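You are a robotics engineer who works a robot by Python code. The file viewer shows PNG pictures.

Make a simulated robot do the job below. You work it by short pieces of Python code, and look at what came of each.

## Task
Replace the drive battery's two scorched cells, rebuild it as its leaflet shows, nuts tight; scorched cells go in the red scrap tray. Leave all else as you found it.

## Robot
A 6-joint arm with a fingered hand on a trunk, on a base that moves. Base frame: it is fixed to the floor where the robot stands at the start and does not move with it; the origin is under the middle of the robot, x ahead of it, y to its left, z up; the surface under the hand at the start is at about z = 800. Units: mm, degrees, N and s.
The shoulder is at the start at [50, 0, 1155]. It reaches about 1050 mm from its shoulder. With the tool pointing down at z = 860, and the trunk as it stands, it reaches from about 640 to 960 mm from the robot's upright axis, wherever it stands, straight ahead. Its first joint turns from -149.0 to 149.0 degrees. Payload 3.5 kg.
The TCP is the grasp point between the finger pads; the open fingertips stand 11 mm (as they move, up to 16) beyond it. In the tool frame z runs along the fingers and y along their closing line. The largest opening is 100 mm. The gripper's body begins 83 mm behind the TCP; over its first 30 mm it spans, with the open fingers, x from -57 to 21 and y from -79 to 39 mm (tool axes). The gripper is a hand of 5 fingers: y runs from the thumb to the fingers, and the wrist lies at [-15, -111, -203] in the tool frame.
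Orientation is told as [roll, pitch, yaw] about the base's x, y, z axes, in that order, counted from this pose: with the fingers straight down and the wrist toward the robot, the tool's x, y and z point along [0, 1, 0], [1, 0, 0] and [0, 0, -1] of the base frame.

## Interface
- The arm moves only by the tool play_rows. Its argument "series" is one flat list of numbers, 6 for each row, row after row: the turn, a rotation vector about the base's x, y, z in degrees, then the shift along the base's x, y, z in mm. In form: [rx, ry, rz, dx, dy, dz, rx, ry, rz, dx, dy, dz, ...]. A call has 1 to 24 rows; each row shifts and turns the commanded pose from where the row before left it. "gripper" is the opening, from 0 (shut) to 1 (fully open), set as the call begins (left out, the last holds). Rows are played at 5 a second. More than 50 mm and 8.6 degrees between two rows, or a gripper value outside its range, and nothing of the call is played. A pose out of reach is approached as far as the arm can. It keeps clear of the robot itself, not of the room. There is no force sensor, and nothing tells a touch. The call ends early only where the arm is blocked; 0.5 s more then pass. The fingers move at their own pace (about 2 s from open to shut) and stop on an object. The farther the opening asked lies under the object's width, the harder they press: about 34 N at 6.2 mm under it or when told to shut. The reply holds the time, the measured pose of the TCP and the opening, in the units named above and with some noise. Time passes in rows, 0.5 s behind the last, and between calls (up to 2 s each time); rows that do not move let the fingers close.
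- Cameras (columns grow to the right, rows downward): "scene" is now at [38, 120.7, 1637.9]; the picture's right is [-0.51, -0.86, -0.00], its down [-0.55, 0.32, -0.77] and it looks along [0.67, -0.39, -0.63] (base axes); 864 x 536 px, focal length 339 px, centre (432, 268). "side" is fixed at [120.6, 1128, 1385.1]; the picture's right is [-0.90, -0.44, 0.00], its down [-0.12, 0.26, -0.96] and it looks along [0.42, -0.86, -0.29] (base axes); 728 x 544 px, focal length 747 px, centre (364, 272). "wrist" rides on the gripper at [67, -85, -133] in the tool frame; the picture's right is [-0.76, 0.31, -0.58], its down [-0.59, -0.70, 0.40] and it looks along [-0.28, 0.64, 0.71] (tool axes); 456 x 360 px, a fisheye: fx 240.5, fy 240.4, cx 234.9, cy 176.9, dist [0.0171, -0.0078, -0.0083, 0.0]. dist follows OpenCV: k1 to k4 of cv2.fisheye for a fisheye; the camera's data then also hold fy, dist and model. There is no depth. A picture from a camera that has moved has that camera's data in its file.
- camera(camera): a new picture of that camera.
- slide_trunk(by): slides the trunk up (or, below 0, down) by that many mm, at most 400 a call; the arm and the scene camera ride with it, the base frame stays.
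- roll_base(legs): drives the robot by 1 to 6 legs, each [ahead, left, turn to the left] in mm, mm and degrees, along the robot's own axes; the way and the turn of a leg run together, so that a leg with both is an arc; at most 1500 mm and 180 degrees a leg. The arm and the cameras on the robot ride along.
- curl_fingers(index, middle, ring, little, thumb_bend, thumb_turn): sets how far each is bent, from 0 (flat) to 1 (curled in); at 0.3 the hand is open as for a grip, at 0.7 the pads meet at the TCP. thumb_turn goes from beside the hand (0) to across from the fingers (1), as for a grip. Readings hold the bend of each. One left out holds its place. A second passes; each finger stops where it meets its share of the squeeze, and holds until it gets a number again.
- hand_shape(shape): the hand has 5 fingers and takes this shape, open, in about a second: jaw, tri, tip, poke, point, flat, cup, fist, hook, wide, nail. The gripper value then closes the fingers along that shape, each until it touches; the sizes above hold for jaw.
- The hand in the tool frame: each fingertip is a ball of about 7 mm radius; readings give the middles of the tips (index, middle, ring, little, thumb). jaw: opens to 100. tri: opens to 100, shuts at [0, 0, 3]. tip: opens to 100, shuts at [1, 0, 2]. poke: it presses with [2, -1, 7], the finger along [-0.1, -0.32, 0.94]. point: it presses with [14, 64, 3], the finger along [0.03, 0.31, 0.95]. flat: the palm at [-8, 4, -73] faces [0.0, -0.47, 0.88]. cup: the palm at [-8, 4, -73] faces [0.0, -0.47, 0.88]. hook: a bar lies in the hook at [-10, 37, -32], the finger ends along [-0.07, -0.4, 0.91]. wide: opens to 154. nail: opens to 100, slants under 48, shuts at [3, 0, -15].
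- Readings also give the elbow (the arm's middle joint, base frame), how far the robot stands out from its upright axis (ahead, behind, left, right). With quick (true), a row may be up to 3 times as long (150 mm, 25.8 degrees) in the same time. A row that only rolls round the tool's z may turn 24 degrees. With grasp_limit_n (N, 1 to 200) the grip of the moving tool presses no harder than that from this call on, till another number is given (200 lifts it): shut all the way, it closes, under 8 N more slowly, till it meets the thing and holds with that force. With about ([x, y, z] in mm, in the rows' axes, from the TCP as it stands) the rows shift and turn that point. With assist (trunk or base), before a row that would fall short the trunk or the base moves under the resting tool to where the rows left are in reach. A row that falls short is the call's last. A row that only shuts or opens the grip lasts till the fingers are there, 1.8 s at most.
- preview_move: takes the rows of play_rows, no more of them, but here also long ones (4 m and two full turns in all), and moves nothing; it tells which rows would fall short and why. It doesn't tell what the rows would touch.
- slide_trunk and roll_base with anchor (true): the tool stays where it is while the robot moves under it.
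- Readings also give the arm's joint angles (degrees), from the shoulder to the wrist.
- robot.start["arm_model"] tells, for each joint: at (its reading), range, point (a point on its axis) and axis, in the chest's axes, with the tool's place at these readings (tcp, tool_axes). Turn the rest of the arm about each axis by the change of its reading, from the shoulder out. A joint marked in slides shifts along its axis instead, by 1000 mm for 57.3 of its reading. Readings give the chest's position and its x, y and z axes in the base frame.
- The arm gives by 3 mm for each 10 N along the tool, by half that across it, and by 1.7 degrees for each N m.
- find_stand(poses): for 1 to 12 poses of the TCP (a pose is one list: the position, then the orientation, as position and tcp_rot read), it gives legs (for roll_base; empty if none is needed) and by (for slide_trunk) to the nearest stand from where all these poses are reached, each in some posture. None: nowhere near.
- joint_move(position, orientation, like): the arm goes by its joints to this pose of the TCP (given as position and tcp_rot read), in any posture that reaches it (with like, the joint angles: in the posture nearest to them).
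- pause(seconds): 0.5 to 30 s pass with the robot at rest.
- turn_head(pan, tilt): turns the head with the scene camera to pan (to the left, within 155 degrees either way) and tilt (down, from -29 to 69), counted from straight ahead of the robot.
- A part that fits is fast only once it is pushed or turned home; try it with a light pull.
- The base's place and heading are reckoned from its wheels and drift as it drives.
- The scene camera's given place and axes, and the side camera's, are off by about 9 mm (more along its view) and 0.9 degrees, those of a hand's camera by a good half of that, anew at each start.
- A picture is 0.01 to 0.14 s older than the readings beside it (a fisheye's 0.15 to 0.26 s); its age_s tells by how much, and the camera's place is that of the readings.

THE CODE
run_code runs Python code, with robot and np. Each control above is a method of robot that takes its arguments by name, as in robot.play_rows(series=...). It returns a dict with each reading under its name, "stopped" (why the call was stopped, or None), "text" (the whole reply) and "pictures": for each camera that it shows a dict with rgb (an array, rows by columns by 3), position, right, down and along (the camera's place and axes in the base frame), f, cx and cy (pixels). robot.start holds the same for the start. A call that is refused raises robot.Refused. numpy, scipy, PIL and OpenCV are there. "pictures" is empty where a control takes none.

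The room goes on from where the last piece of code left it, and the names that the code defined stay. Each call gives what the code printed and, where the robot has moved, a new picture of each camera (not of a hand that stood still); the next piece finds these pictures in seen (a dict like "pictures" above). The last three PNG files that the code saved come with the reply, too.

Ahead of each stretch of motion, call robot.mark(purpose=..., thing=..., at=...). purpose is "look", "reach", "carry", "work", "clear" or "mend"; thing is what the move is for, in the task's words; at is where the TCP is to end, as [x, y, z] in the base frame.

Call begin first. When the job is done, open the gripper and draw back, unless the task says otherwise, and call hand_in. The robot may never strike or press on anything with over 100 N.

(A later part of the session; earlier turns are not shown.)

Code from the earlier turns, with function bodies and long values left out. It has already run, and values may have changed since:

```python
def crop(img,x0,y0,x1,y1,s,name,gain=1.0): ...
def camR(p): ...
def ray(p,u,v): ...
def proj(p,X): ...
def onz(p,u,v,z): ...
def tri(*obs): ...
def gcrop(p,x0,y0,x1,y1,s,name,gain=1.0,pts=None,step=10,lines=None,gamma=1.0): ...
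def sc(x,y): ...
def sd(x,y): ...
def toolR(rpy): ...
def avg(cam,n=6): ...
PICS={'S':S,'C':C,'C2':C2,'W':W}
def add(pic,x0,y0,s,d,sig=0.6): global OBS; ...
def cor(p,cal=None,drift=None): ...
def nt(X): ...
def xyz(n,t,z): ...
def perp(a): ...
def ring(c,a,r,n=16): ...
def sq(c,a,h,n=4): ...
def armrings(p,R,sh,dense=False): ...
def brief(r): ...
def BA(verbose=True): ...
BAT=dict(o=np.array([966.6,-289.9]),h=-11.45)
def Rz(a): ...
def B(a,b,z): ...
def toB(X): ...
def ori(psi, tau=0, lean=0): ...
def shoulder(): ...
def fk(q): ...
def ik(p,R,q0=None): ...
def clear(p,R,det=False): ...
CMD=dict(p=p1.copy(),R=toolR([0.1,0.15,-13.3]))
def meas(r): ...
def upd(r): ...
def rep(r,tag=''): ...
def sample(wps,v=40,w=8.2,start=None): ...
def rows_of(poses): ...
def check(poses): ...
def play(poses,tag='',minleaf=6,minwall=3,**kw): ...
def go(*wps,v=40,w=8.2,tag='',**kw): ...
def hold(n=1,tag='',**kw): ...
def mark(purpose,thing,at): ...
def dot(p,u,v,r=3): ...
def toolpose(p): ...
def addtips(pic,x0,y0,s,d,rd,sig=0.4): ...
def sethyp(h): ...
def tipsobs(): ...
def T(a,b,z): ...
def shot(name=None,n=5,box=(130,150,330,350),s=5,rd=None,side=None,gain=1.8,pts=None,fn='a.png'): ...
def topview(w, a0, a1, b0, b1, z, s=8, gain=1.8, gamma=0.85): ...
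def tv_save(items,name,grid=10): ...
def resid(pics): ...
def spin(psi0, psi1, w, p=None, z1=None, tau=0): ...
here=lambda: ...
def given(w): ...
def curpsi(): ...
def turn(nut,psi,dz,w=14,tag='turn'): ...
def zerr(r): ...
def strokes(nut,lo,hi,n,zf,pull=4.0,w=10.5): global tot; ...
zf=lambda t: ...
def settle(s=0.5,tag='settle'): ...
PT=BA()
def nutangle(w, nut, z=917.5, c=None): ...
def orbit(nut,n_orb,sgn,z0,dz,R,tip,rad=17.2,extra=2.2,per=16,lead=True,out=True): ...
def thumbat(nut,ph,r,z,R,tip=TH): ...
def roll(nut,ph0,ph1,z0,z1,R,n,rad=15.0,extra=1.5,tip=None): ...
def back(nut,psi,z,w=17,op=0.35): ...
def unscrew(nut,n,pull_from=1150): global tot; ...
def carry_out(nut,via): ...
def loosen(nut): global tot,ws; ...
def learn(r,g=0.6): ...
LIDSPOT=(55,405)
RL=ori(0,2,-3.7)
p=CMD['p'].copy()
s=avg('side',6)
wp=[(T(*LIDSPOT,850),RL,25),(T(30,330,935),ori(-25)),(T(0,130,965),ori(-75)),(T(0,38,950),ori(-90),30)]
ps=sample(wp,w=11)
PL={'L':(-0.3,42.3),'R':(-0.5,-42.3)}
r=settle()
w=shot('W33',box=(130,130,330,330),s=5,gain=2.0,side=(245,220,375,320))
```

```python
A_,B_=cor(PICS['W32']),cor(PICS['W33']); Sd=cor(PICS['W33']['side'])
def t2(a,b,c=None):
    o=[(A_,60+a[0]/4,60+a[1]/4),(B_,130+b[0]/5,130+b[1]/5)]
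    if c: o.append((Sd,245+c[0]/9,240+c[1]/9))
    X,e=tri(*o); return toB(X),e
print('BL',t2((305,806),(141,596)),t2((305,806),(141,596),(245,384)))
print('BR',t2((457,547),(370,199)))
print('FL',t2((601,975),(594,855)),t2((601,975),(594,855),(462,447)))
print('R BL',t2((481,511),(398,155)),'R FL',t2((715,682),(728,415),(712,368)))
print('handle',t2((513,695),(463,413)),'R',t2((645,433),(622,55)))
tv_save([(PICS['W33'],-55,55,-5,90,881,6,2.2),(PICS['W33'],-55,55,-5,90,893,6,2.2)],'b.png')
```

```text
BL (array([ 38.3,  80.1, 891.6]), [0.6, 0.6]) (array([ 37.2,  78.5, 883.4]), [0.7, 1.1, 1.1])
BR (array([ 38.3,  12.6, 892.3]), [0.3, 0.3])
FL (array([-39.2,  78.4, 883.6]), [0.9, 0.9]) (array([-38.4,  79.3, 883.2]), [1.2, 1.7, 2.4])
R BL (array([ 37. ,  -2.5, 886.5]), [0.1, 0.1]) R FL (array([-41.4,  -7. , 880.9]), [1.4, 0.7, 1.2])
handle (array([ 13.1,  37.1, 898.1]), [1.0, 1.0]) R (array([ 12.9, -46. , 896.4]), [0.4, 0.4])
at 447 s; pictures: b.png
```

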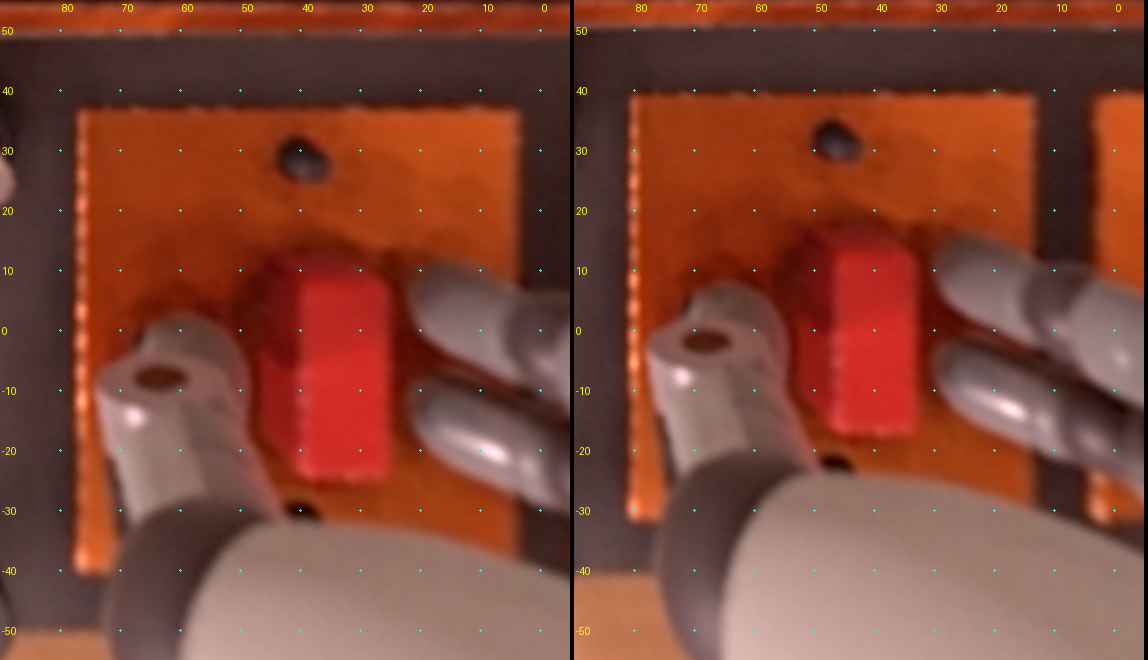

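```python
PL={'L':(-0.8,41.8),'R':(-1.0,-41.8)}
r=play([(T(*PL['L'],894.8),ori(-90))]*4,gripper=0.0,grasp_limit_n=10); print(r['fingertips'])
r=settle(); w=shot('PL0',box=None); PLGRIP={'L':dict(r)}
mark('carry','left copper plate',B(55,485,822))
p=CMD['p'].copy()
r=play([(p+[0,0,d],CMD['R']) for d in(1.5,4,8,13,13)]); print(r['fingertips']); r=settle()
w=shot('PL1',box=(130,130,330,330),s=5,gain=2.0,side=(245,220,375,320))
tv_save([(PICS['PL0'],-55,55,-5,90,883,6,2.2),(w,-55,55,-5,90,883+r['position'][2]-PLGRIP['L']['position'][2],6,2.2)],'b.png')
```

```text
t 448.5 B [ -0.9  41.5 895.4] err [-0.1 -0.3  0.6] rot [0.1 0.  0.2] open 12.5 chest 1214.9 
[[8.4, 11.2, 3.3], [-7.9, 10.8, 3.9], [-22.8, -16.9, -40.3], [-33.0, -17.0, -49.0], [1.0, -14.6, 2.2]]
settle t 449.0 B [ -0.9  41.8 894.9] err [-0.1  0.   0.1] rot [0.1 0.  0.2] open 13.5 chest 1214.9 
 t 450.2 B [ -0.6  40.9 906.9] err [ 0.2 -0.9 -0.9] rot [0.1 0.  0.2] open 13.5 chest 1214.9 
[[9.8, 11.2, 2.0], [-7.7, 11.1, 3.7], [-22.7, -19.8, -55.1], [-32.2, -17.2, -61.1], [0.4, -13.1, 2.0]]
settle t 450.7 B [ -0.5  40.8 906.8] err [ 0.3 -1.  -1. ] rot [0.1 0.  0.2] open 13.5 chest 1214.9
at 451 s; pictures: scene, wrist, side, a.png, c.png, b.png
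```

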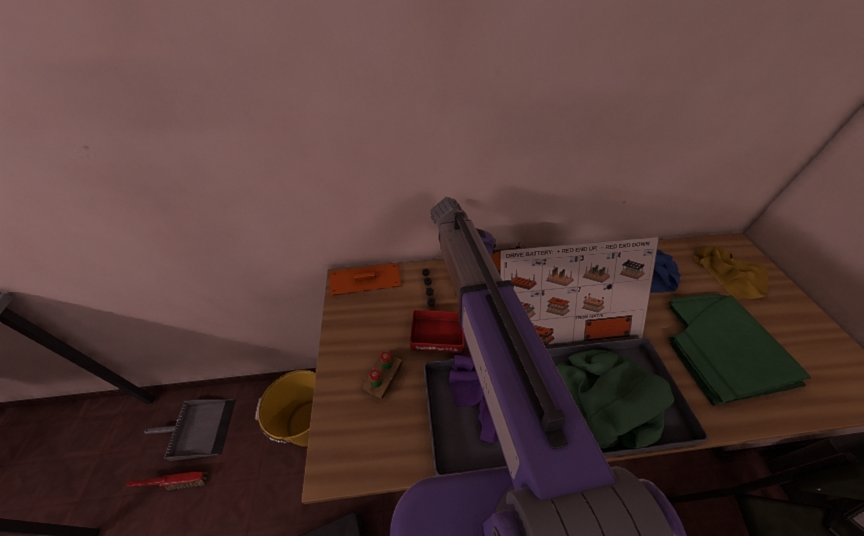

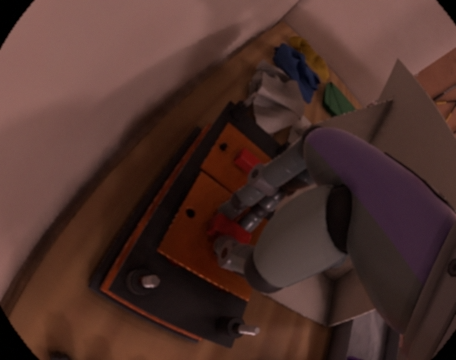

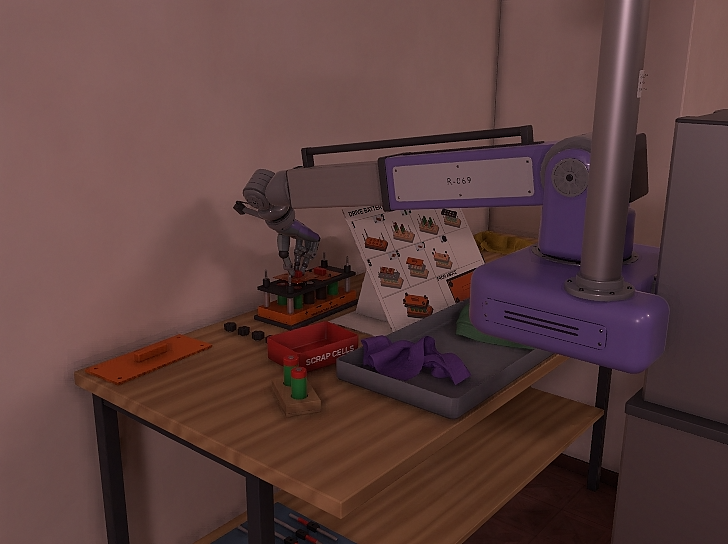

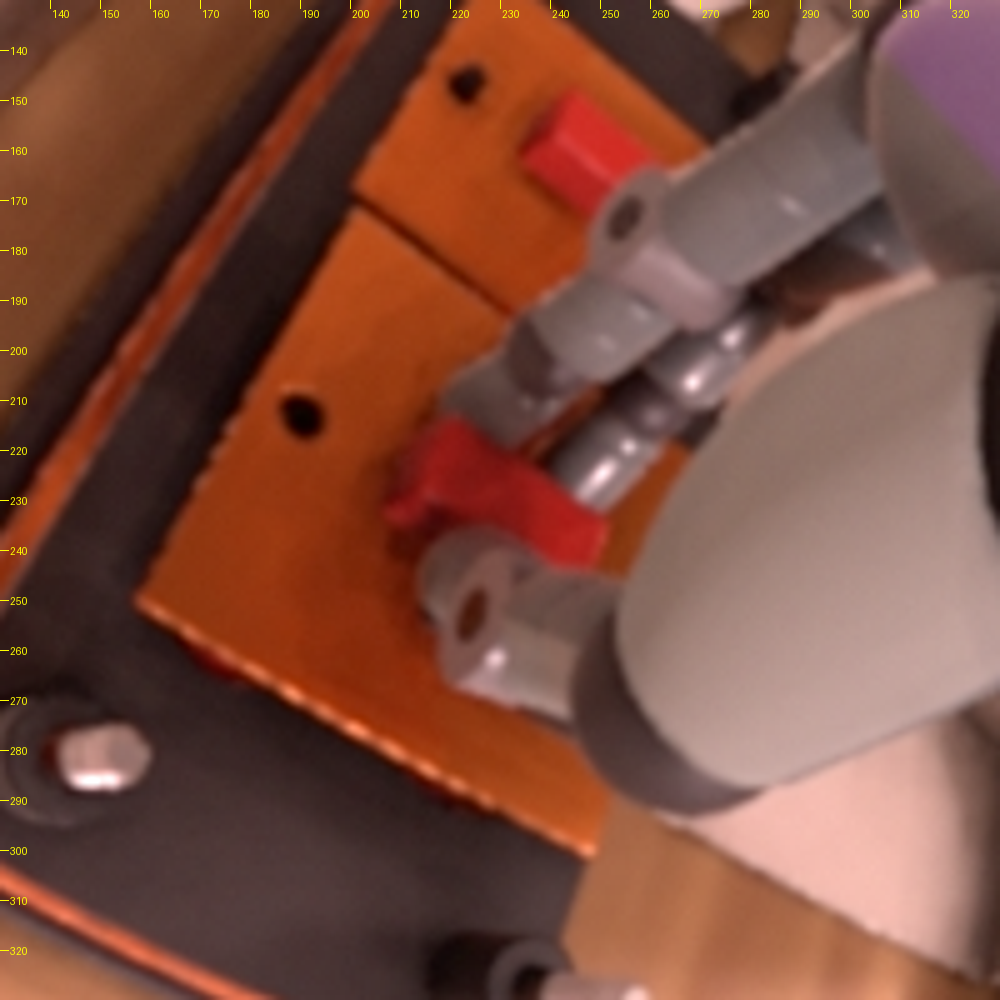

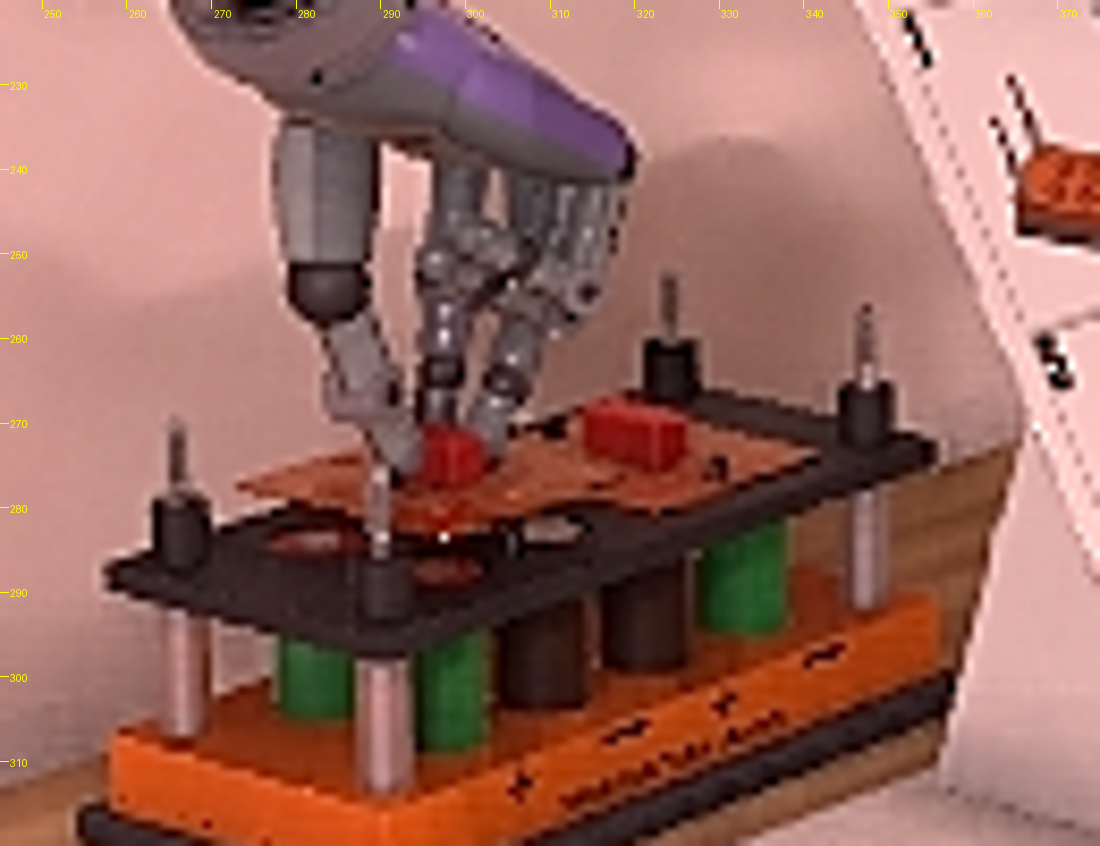

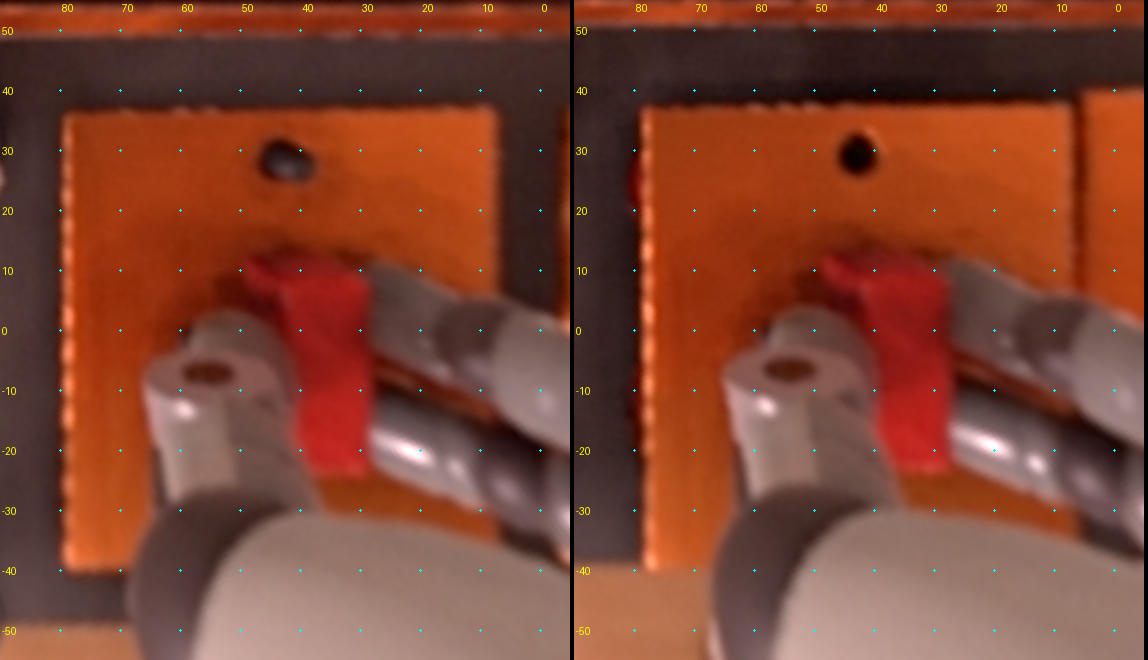

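```python
PLSPOT={'L':(50,482),'R':(52,322)}; PLPLACED={}
def plate_out(k):
    a,b=PLSPOT[k]; p=toB(CMD['p'])
    wp=[(T(p[0],p[1],940),ori(-90),20),(T(0,max(p[1]+25,60),955),ori(-85)),(T(a-10,b-40,935),ori(-15)),(T(a,b,880),ori(0)),(T(a,b,834),ori(0),22)]
    ps=sample(wp,w=11); print(check(ps))
    r=play(ps+[ps[-1]],quick=True); learn(r)
    r=go((T(a,b,825),ori(0),7),(T(a,b,819.8),ori(0),3))
    mark('clear','copper plate',B(a,b,860))
    r=play([(CMD['p']+[0,0,1.0],CMD['R'])]*4,gripper=0.28); PLPLACED[k]=dict(r); learn(r,0.3)
    return shot('PLp'+k,box=(100,130,330,330),s=4,gain=2.0,fn='c.png')
plate_out('L')
mark('reach','right copper plate',B(*PL['R'],894.8))
wp=[(T(*PLSPOT['L'],850),ori(0),25),(T(30,400,925),ori(-15)),(T(0,130,958),ori(-75)),(T(0,-30,950),ori(-90)),(T(*PL['R'],915),ori(-90),25)]
ps=sample(wp,w=11); print(check(ps))
r=play(ps,quick=True); r=settle(); learn(r)
w=shot('W34',box=(60,100,330,350),s=4,gain=2.0)
tv_save([(w,-60,60,-125,125,883,5,2.2)],'b.png')
```

```text
{'n': 17, 'leaf': 77, 'wall': 34, 'table': 56, 'ext': (10.4, 14.9), 'q4': 37, 'q5': (-86, -45), 'q6': 97}
 t 454.6 B [ 49.9 481.1 833.4] err [-0.1 -0.9 -0.6] rot [-0.1 -0.2 -0.2] open 9.8 chest 1214.7 
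 t 455.8 B [ 49.4 482.7 820.3] err [-0.6  0.7  0.5] rot [-0.  -0.2 -0.3] open 9.8 chest 1214.8 
 t 457.0 B [ 49.  482.6 819.9] err [-1.   0.6 -0.9] rot [-0.1 -0.1 -0.3] open 26.3 chest 1214.7 
{'n': 18, 'leaf': 30, 'wall': 31, 'table': 55, 'ext': (10.0, 14.9), 'q4': 37, 'q5': (-84, -45), 'q6': 91}
 t 461.7 B [  0.1 -42.1 915.5] err [ 1.1 -0.3  0.5] rot [-0.3  0.2  0.2] open 28.2 chest 1215.7 
settle t 462.2 B [  0.1 -42.1 915.5] err [ 1.1 -0.3  0.5] rot [-0.3  0.2  0.2] open 28.2 chest 1215.7
at 462 s; pictures: scene, wrist, side, c.png, a.png, b.png
```

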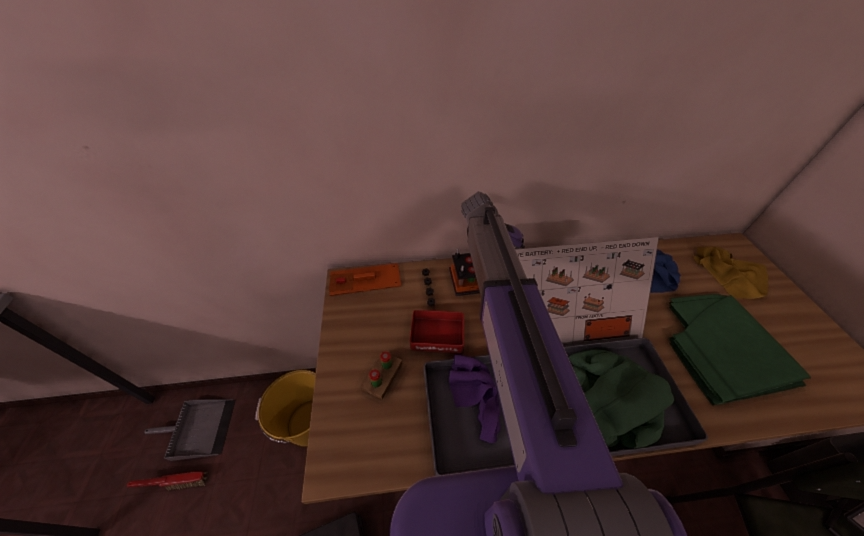

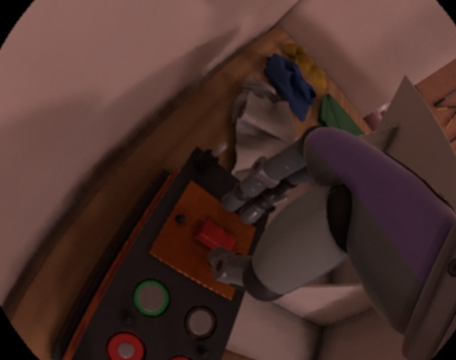

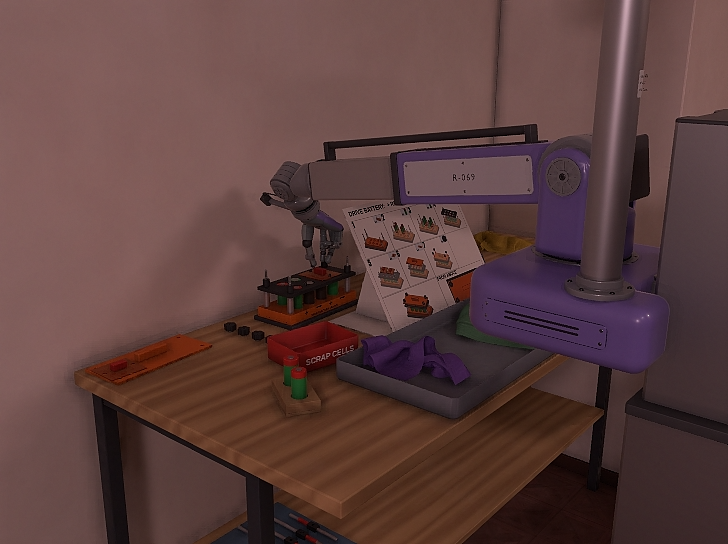

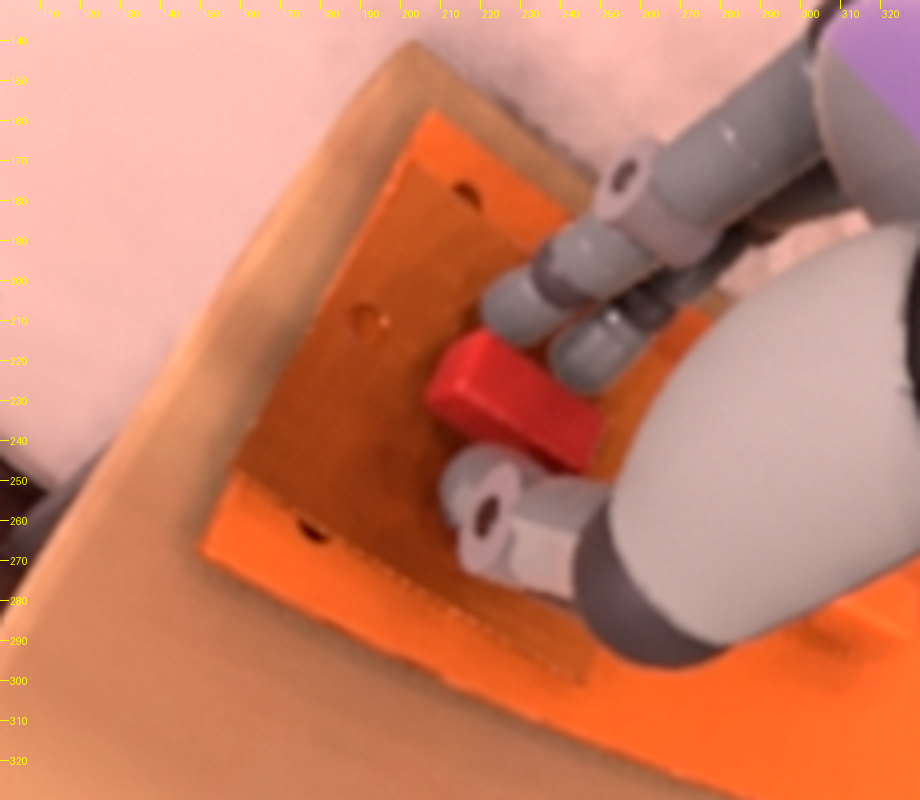

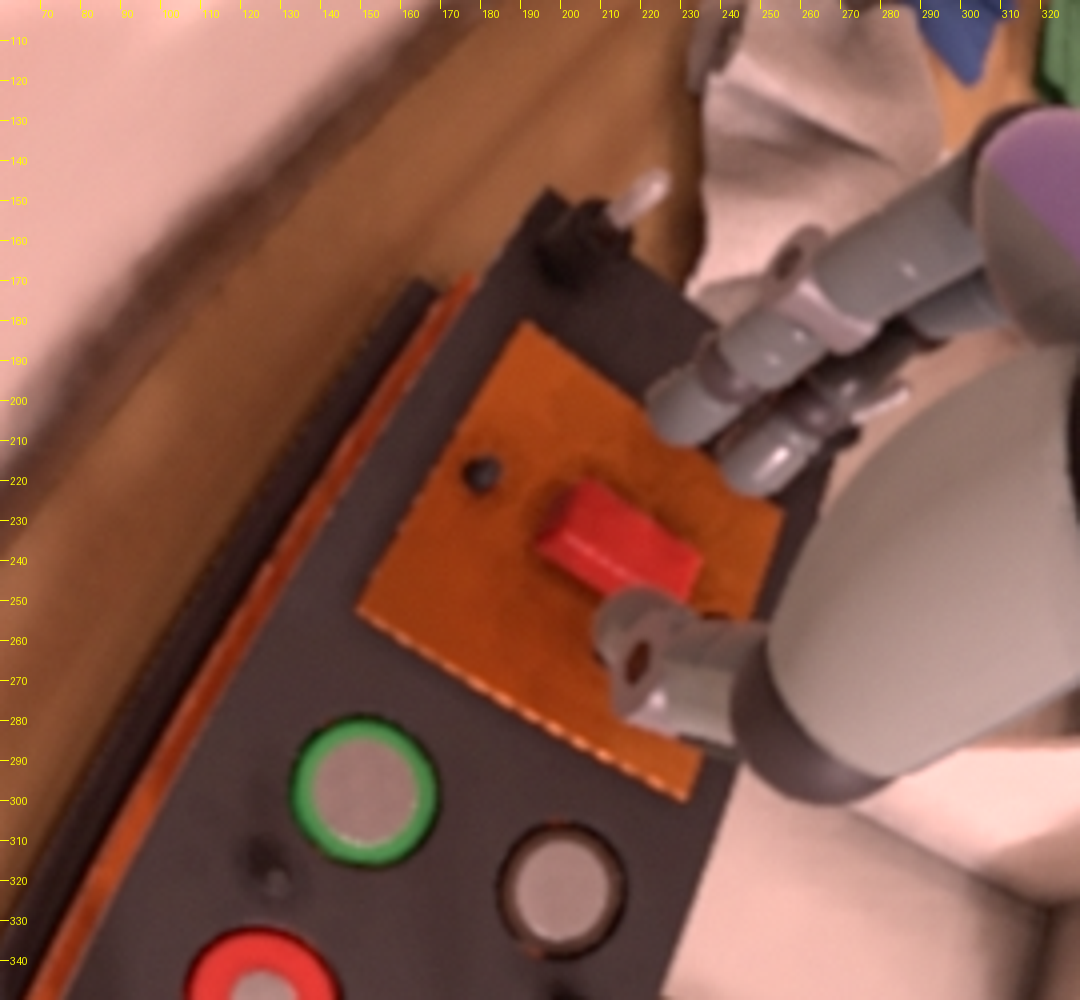

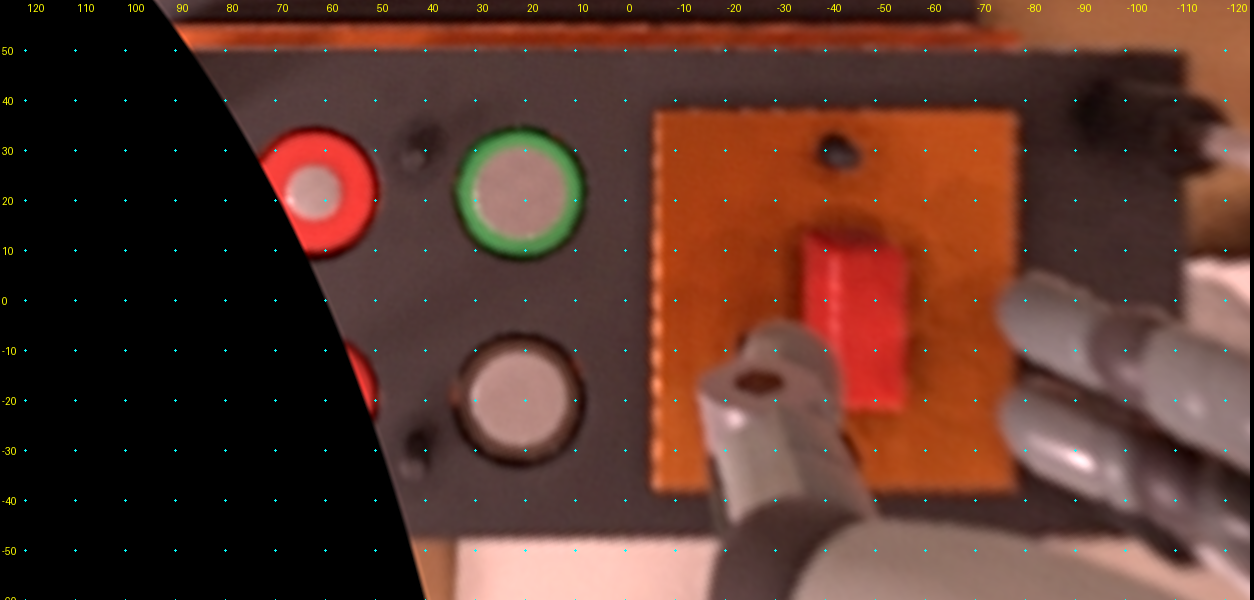

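```python
PL['R']=(0.0,-42.2)
r=go((T(*PL['R'],901),ori(-90),12),(T(*PL['R'],894.8),ori(-90),5)); learn(r,0.4)
r=play([(T(*PL['R'],894.8),ori(-90))]*4,gripper=0.0,grasp_limit_n=10); print(r['fingertips'])
w=shot('PR0',box=None); PLGRIP['R']=dict(r)
mark('carry','right copper plate',B(*PLSPOT['R'],820))
p=CMD['p'].copy()
r=play([(p+[0,0,d],CMD['R']) for d in(0,1.5,4,8,13,13)]); print(r['fingertips'])
w=shot('PR1',box=(130,130,330,330),s=5,gain=2.0,side=(245,220,375,320))
```

```text
t 463.3 B [  0.7 -41.8 894.3] err [ 0.7  0.4 -0.5] rot [-0.3  0.2  0.2] open 28.2 chest 1215.7 
 t 465.2 B [  0.6 -42.3 894.2] err [ 0.6 -0.1 -0.6] rot [-0.3  0.2  0.2] open 10.9 chest 1215.7 
[[8.0, 11.8, 2.7], [-8.3, 11.4, 4.5], [-22.9, -19.1, -47.1], [-31.8, -17.9, -58.3], [-0.1, -12.3, 2.4]]
 t 466.6 B [ -0.9 -42.3 907.5] err [-0.9 -0.1 -0.3] rot [-0.3  0.3  0.3] open 10.5 chest 1215.7 
[[8.0, 11.8, 2.7], [-8.3, 11.4, 4.5], [-22.9, -19.5, -55.4], [-32.9, -18.0, -63.2], [-0.1, -12.3, 2.4]]
at 467 s; pictures: scene, wrist, side, a.png, c.png
```

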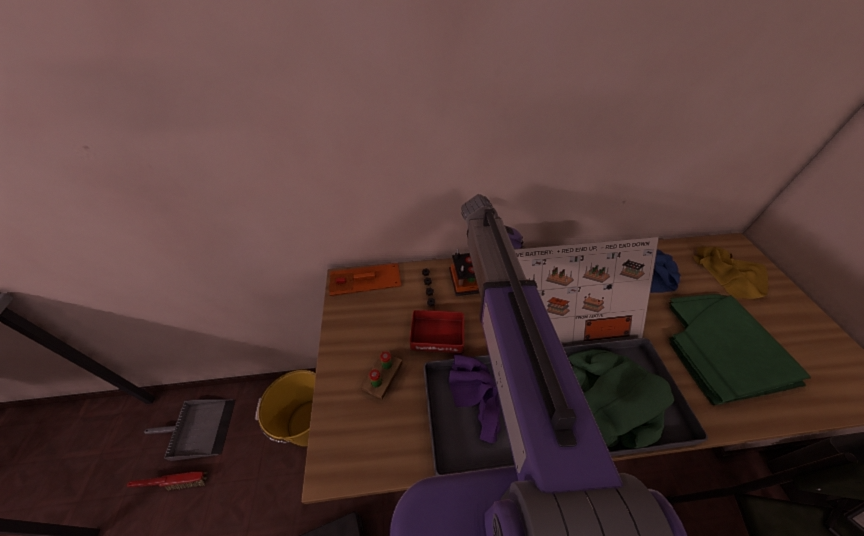

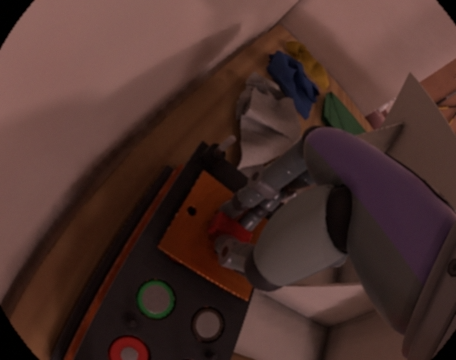

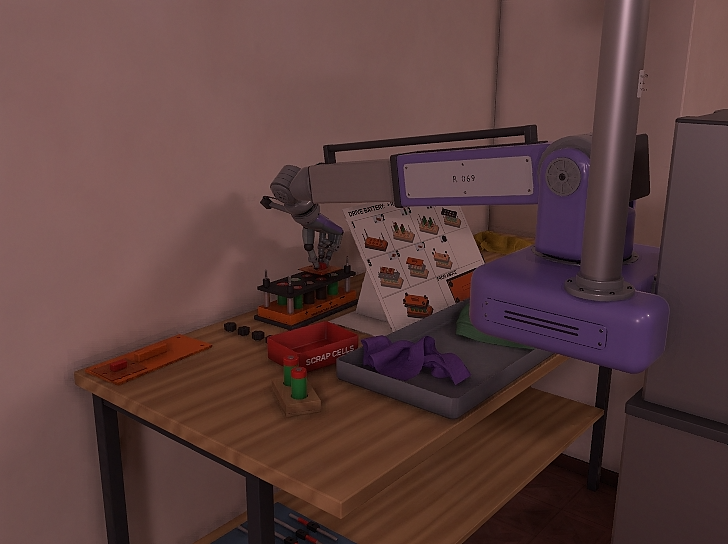

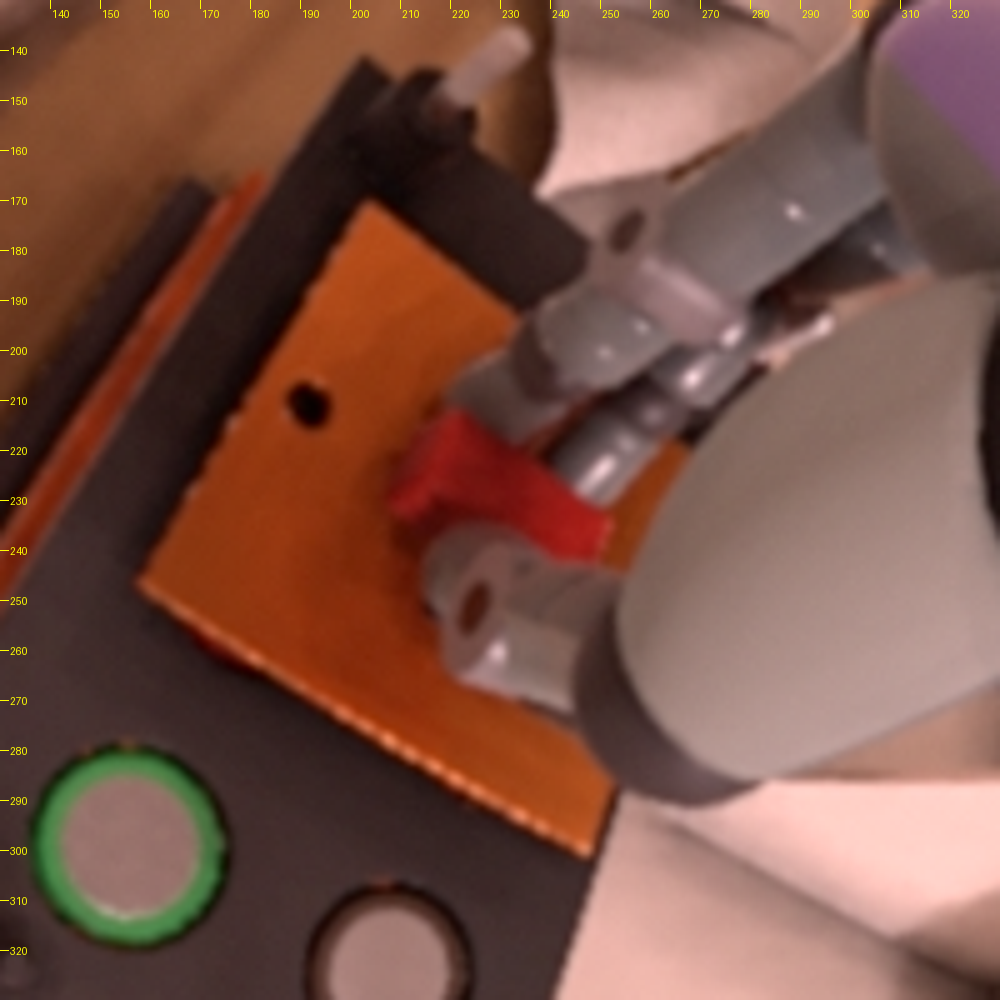

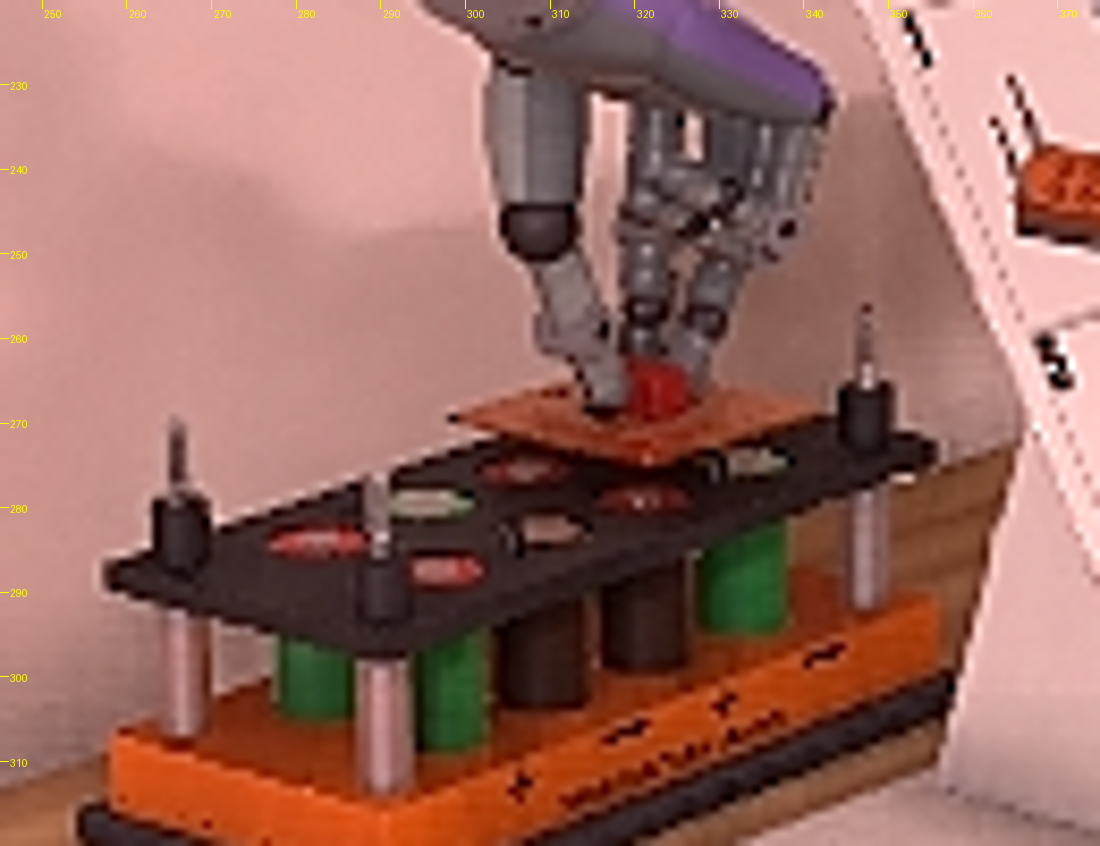

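```python
plate_out('R')
s=avg('side',8); gcrop(s,245,240,375,335,9,'a.png',2.4)
Sd=cor(s)
def side_on_b(u,v,b=None,a=None):
    o,d=ray(Sd,u,v); o=toB(o); d=Rz(-BAT['h'])@d
    t=(b-o[1])/d[1] if b is not None else (a-o[0])/d[0]; return o+d*t
for nm,(x,y) in dict(top=(412,489),bot=(412,521),basetop=(416,682),basebot=(416,770),foot=(416,812)).items(): print(nm,side_on_b(245+x/9,240+y/9,b=115))
for b0 in(0,10,20):
    for tau in(0,3):
        print(b0,tau,[(l,c['leaf'],c['wall']) for l in(15,20,25,28,32,36) for c in[clear(B(0,b0,880),ori(0,tau,l))]])
```

```text
{'n': 16, 'leaf': 32, 'wall': 30, 'table': 56, 'ext': (9.4, 11.8), 'q4': 37, 'q5': (-85, -40), 'q6': 91}
 t 471.1 B [ 51.8 320.5 833.5] err [-0.2 -1.5 -0.5] rot [-0.1  0.  -0.1] open 9.9 chest 1214.3 
 t 472.3 B [ 51.7 322.8 822.3] err [-0.3  0.8  2.5] rot [-0.1 -0.1 -0.1] open 9.9 chest 1214.3 
 t 473.5 B [ 51.7 323.4 820.8] err [-0.3  1.4  0. ] rot [-0.1  0.  -0.1] open 25.9 chest 1214.3 
top [-52.1 115.  883.1]
bot [-51.9 115.  875. ]
basetop [-52. 115. 834.]
basebot [-51.4 115.  811.2]
foot [-51.  115.  800.2]
0 0 [(15, 0, 73), (20, 0, 73), (25, 0, 73), (28, 9, 73), (32, 22, 73), (36, 34, 73)]
0 3 [(15, 2, 69), (20, 6, 69), (25, 9, 69), (28, 16, 69), (32, 27, 70), (36, 40, 70)]
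10 0 [(15, 0, 73), (20, 0, 73), (25, 10, 73), (28, 19, 73), (32, 31, 73), (36, 44, 73)]
10 3 [(15, 4, 69), (20, 8, 69), (25, 17, 70), (28, 25, 70), (32, 37, 70), (36, 49, 70)]
20 0 [(15, 0, 73), (20, 5, 74), (25, 20, 74), (28, 29, 74), (32, 41, 74), (36, 54, 74)]
20 3 [(15, 7, 69), (20, 12, 70), (25, 25, 70), (28, 34, 70), (32, 47, 70), (36, 59, 70)]
at 473 s; pictures: scene, wrist, side, c.png, a.png
```

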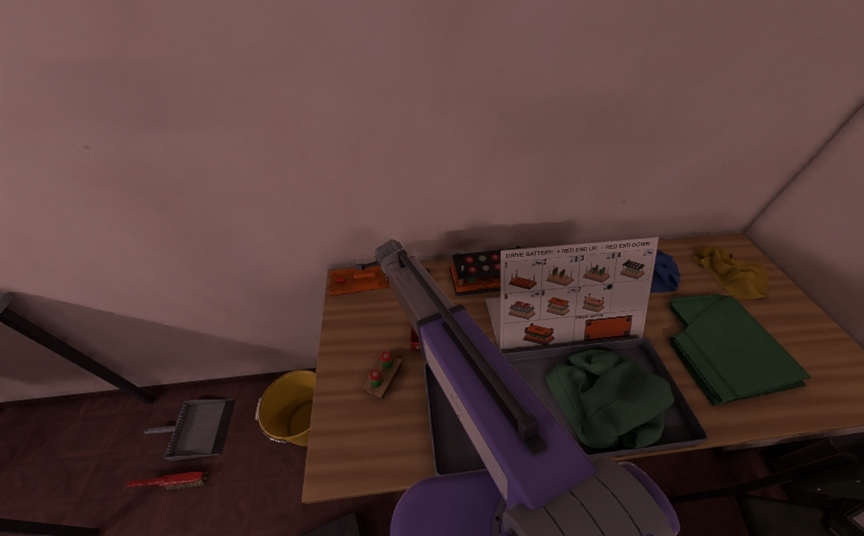

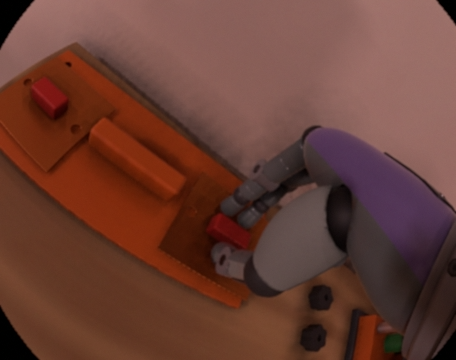

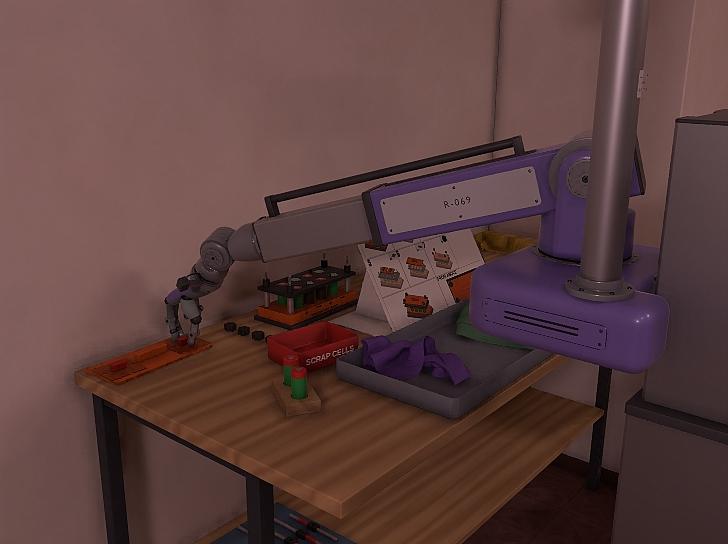

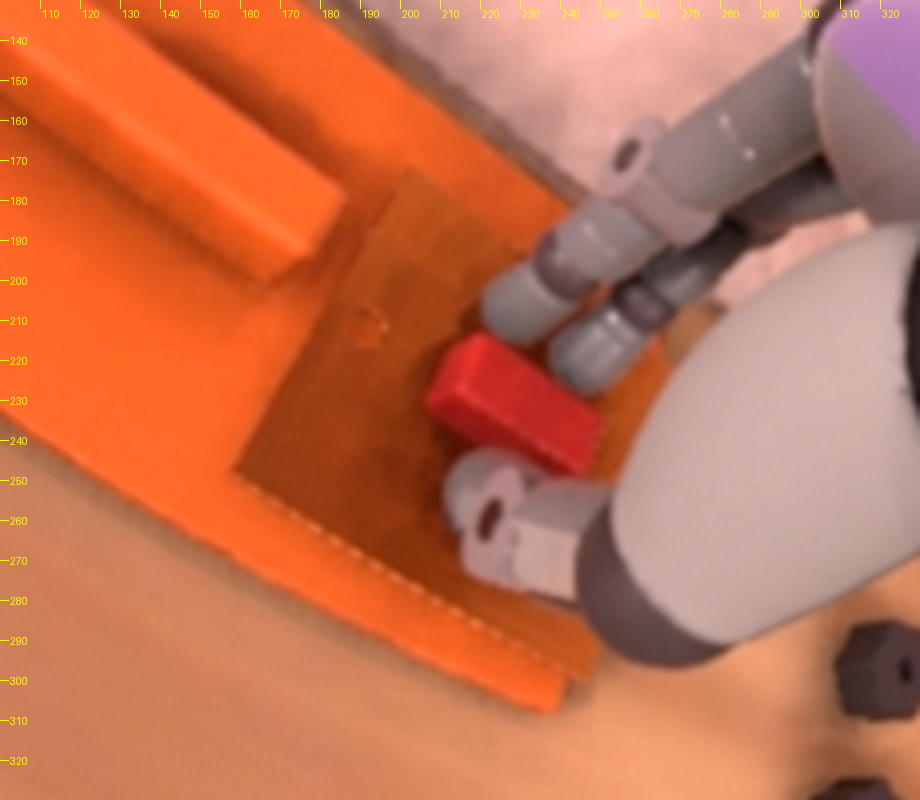

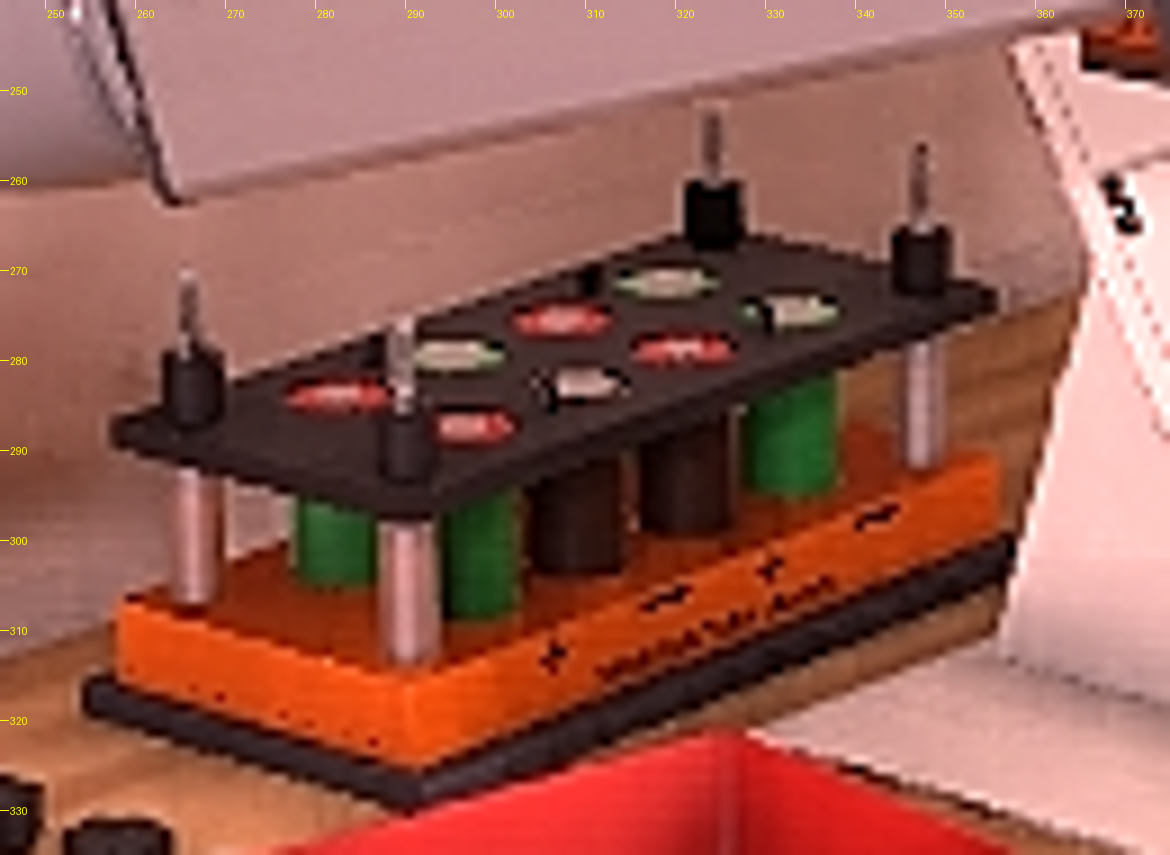

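```python
print(toB(PT['tabFL']),toB(PT['tabBL']))
RH=ori(0,0.5,26); HB=10
mark('reach','cell holder',B(0,HB,880.3))
wp=[(T(*PLSPOT['R'],850),ori(0),25),(T(15,270,925),ori(0,0,8)),(T(0,130,955),ori(0,0.5,22)),(T(0,HB+10,945),RH),(T(0,HB,915),RH,25)]
ps=sample(wp); print(check(ps))
r=play(ps,gripper=1.0,grasp_limit_n=12); learn(r)
r=robot.curl_fingers(index=0.23,middle=0.23,thumb_bend=0.22); rep(r); print(r['fingertips'],r['bend'])
w=shot('W35',box=(30,60,400,360),s=3,gain=2.2,side=(235,170,385,335))
tv_save([(w,-80,80,-125,125,882,5,2.5)],'b.png')
```

```text
[-545.7  551.4  799.6] [123.5 530.1 799.3]
{'n': 13, 'leaf': 24, 'wall': 30, 'table': 55, 'ext': (6.1, 11.6), 'q4': 28, 'q5': (-51, -40), 'q6': 25}
 t 476.6 B [ -0.6   9.5 916.4] err [-0.6 -0.5  1.4] rot [0.1 0.1 0. ] open 99.7 chest 1214.3 
 t 477.9 B [ -0.3   9.5 916.7] err [ 0.  -0.1  0.9] rot [0.1 0.1 0. ] open 110.7 chest 1214.3 
[[7.4, 64.4, -3.4], [-10.8, 67.5, 1.2], [-23.1, -16.9, -40.7], [-33.6, -15.6, -49.2], [0.2, -59.5, 1.7]] [0.23, 0.23, 0.94, 0.96, 0.24, 0.98]
at 478 s; pictures: scene, wrist, side, a.png, c.png, b.png
```

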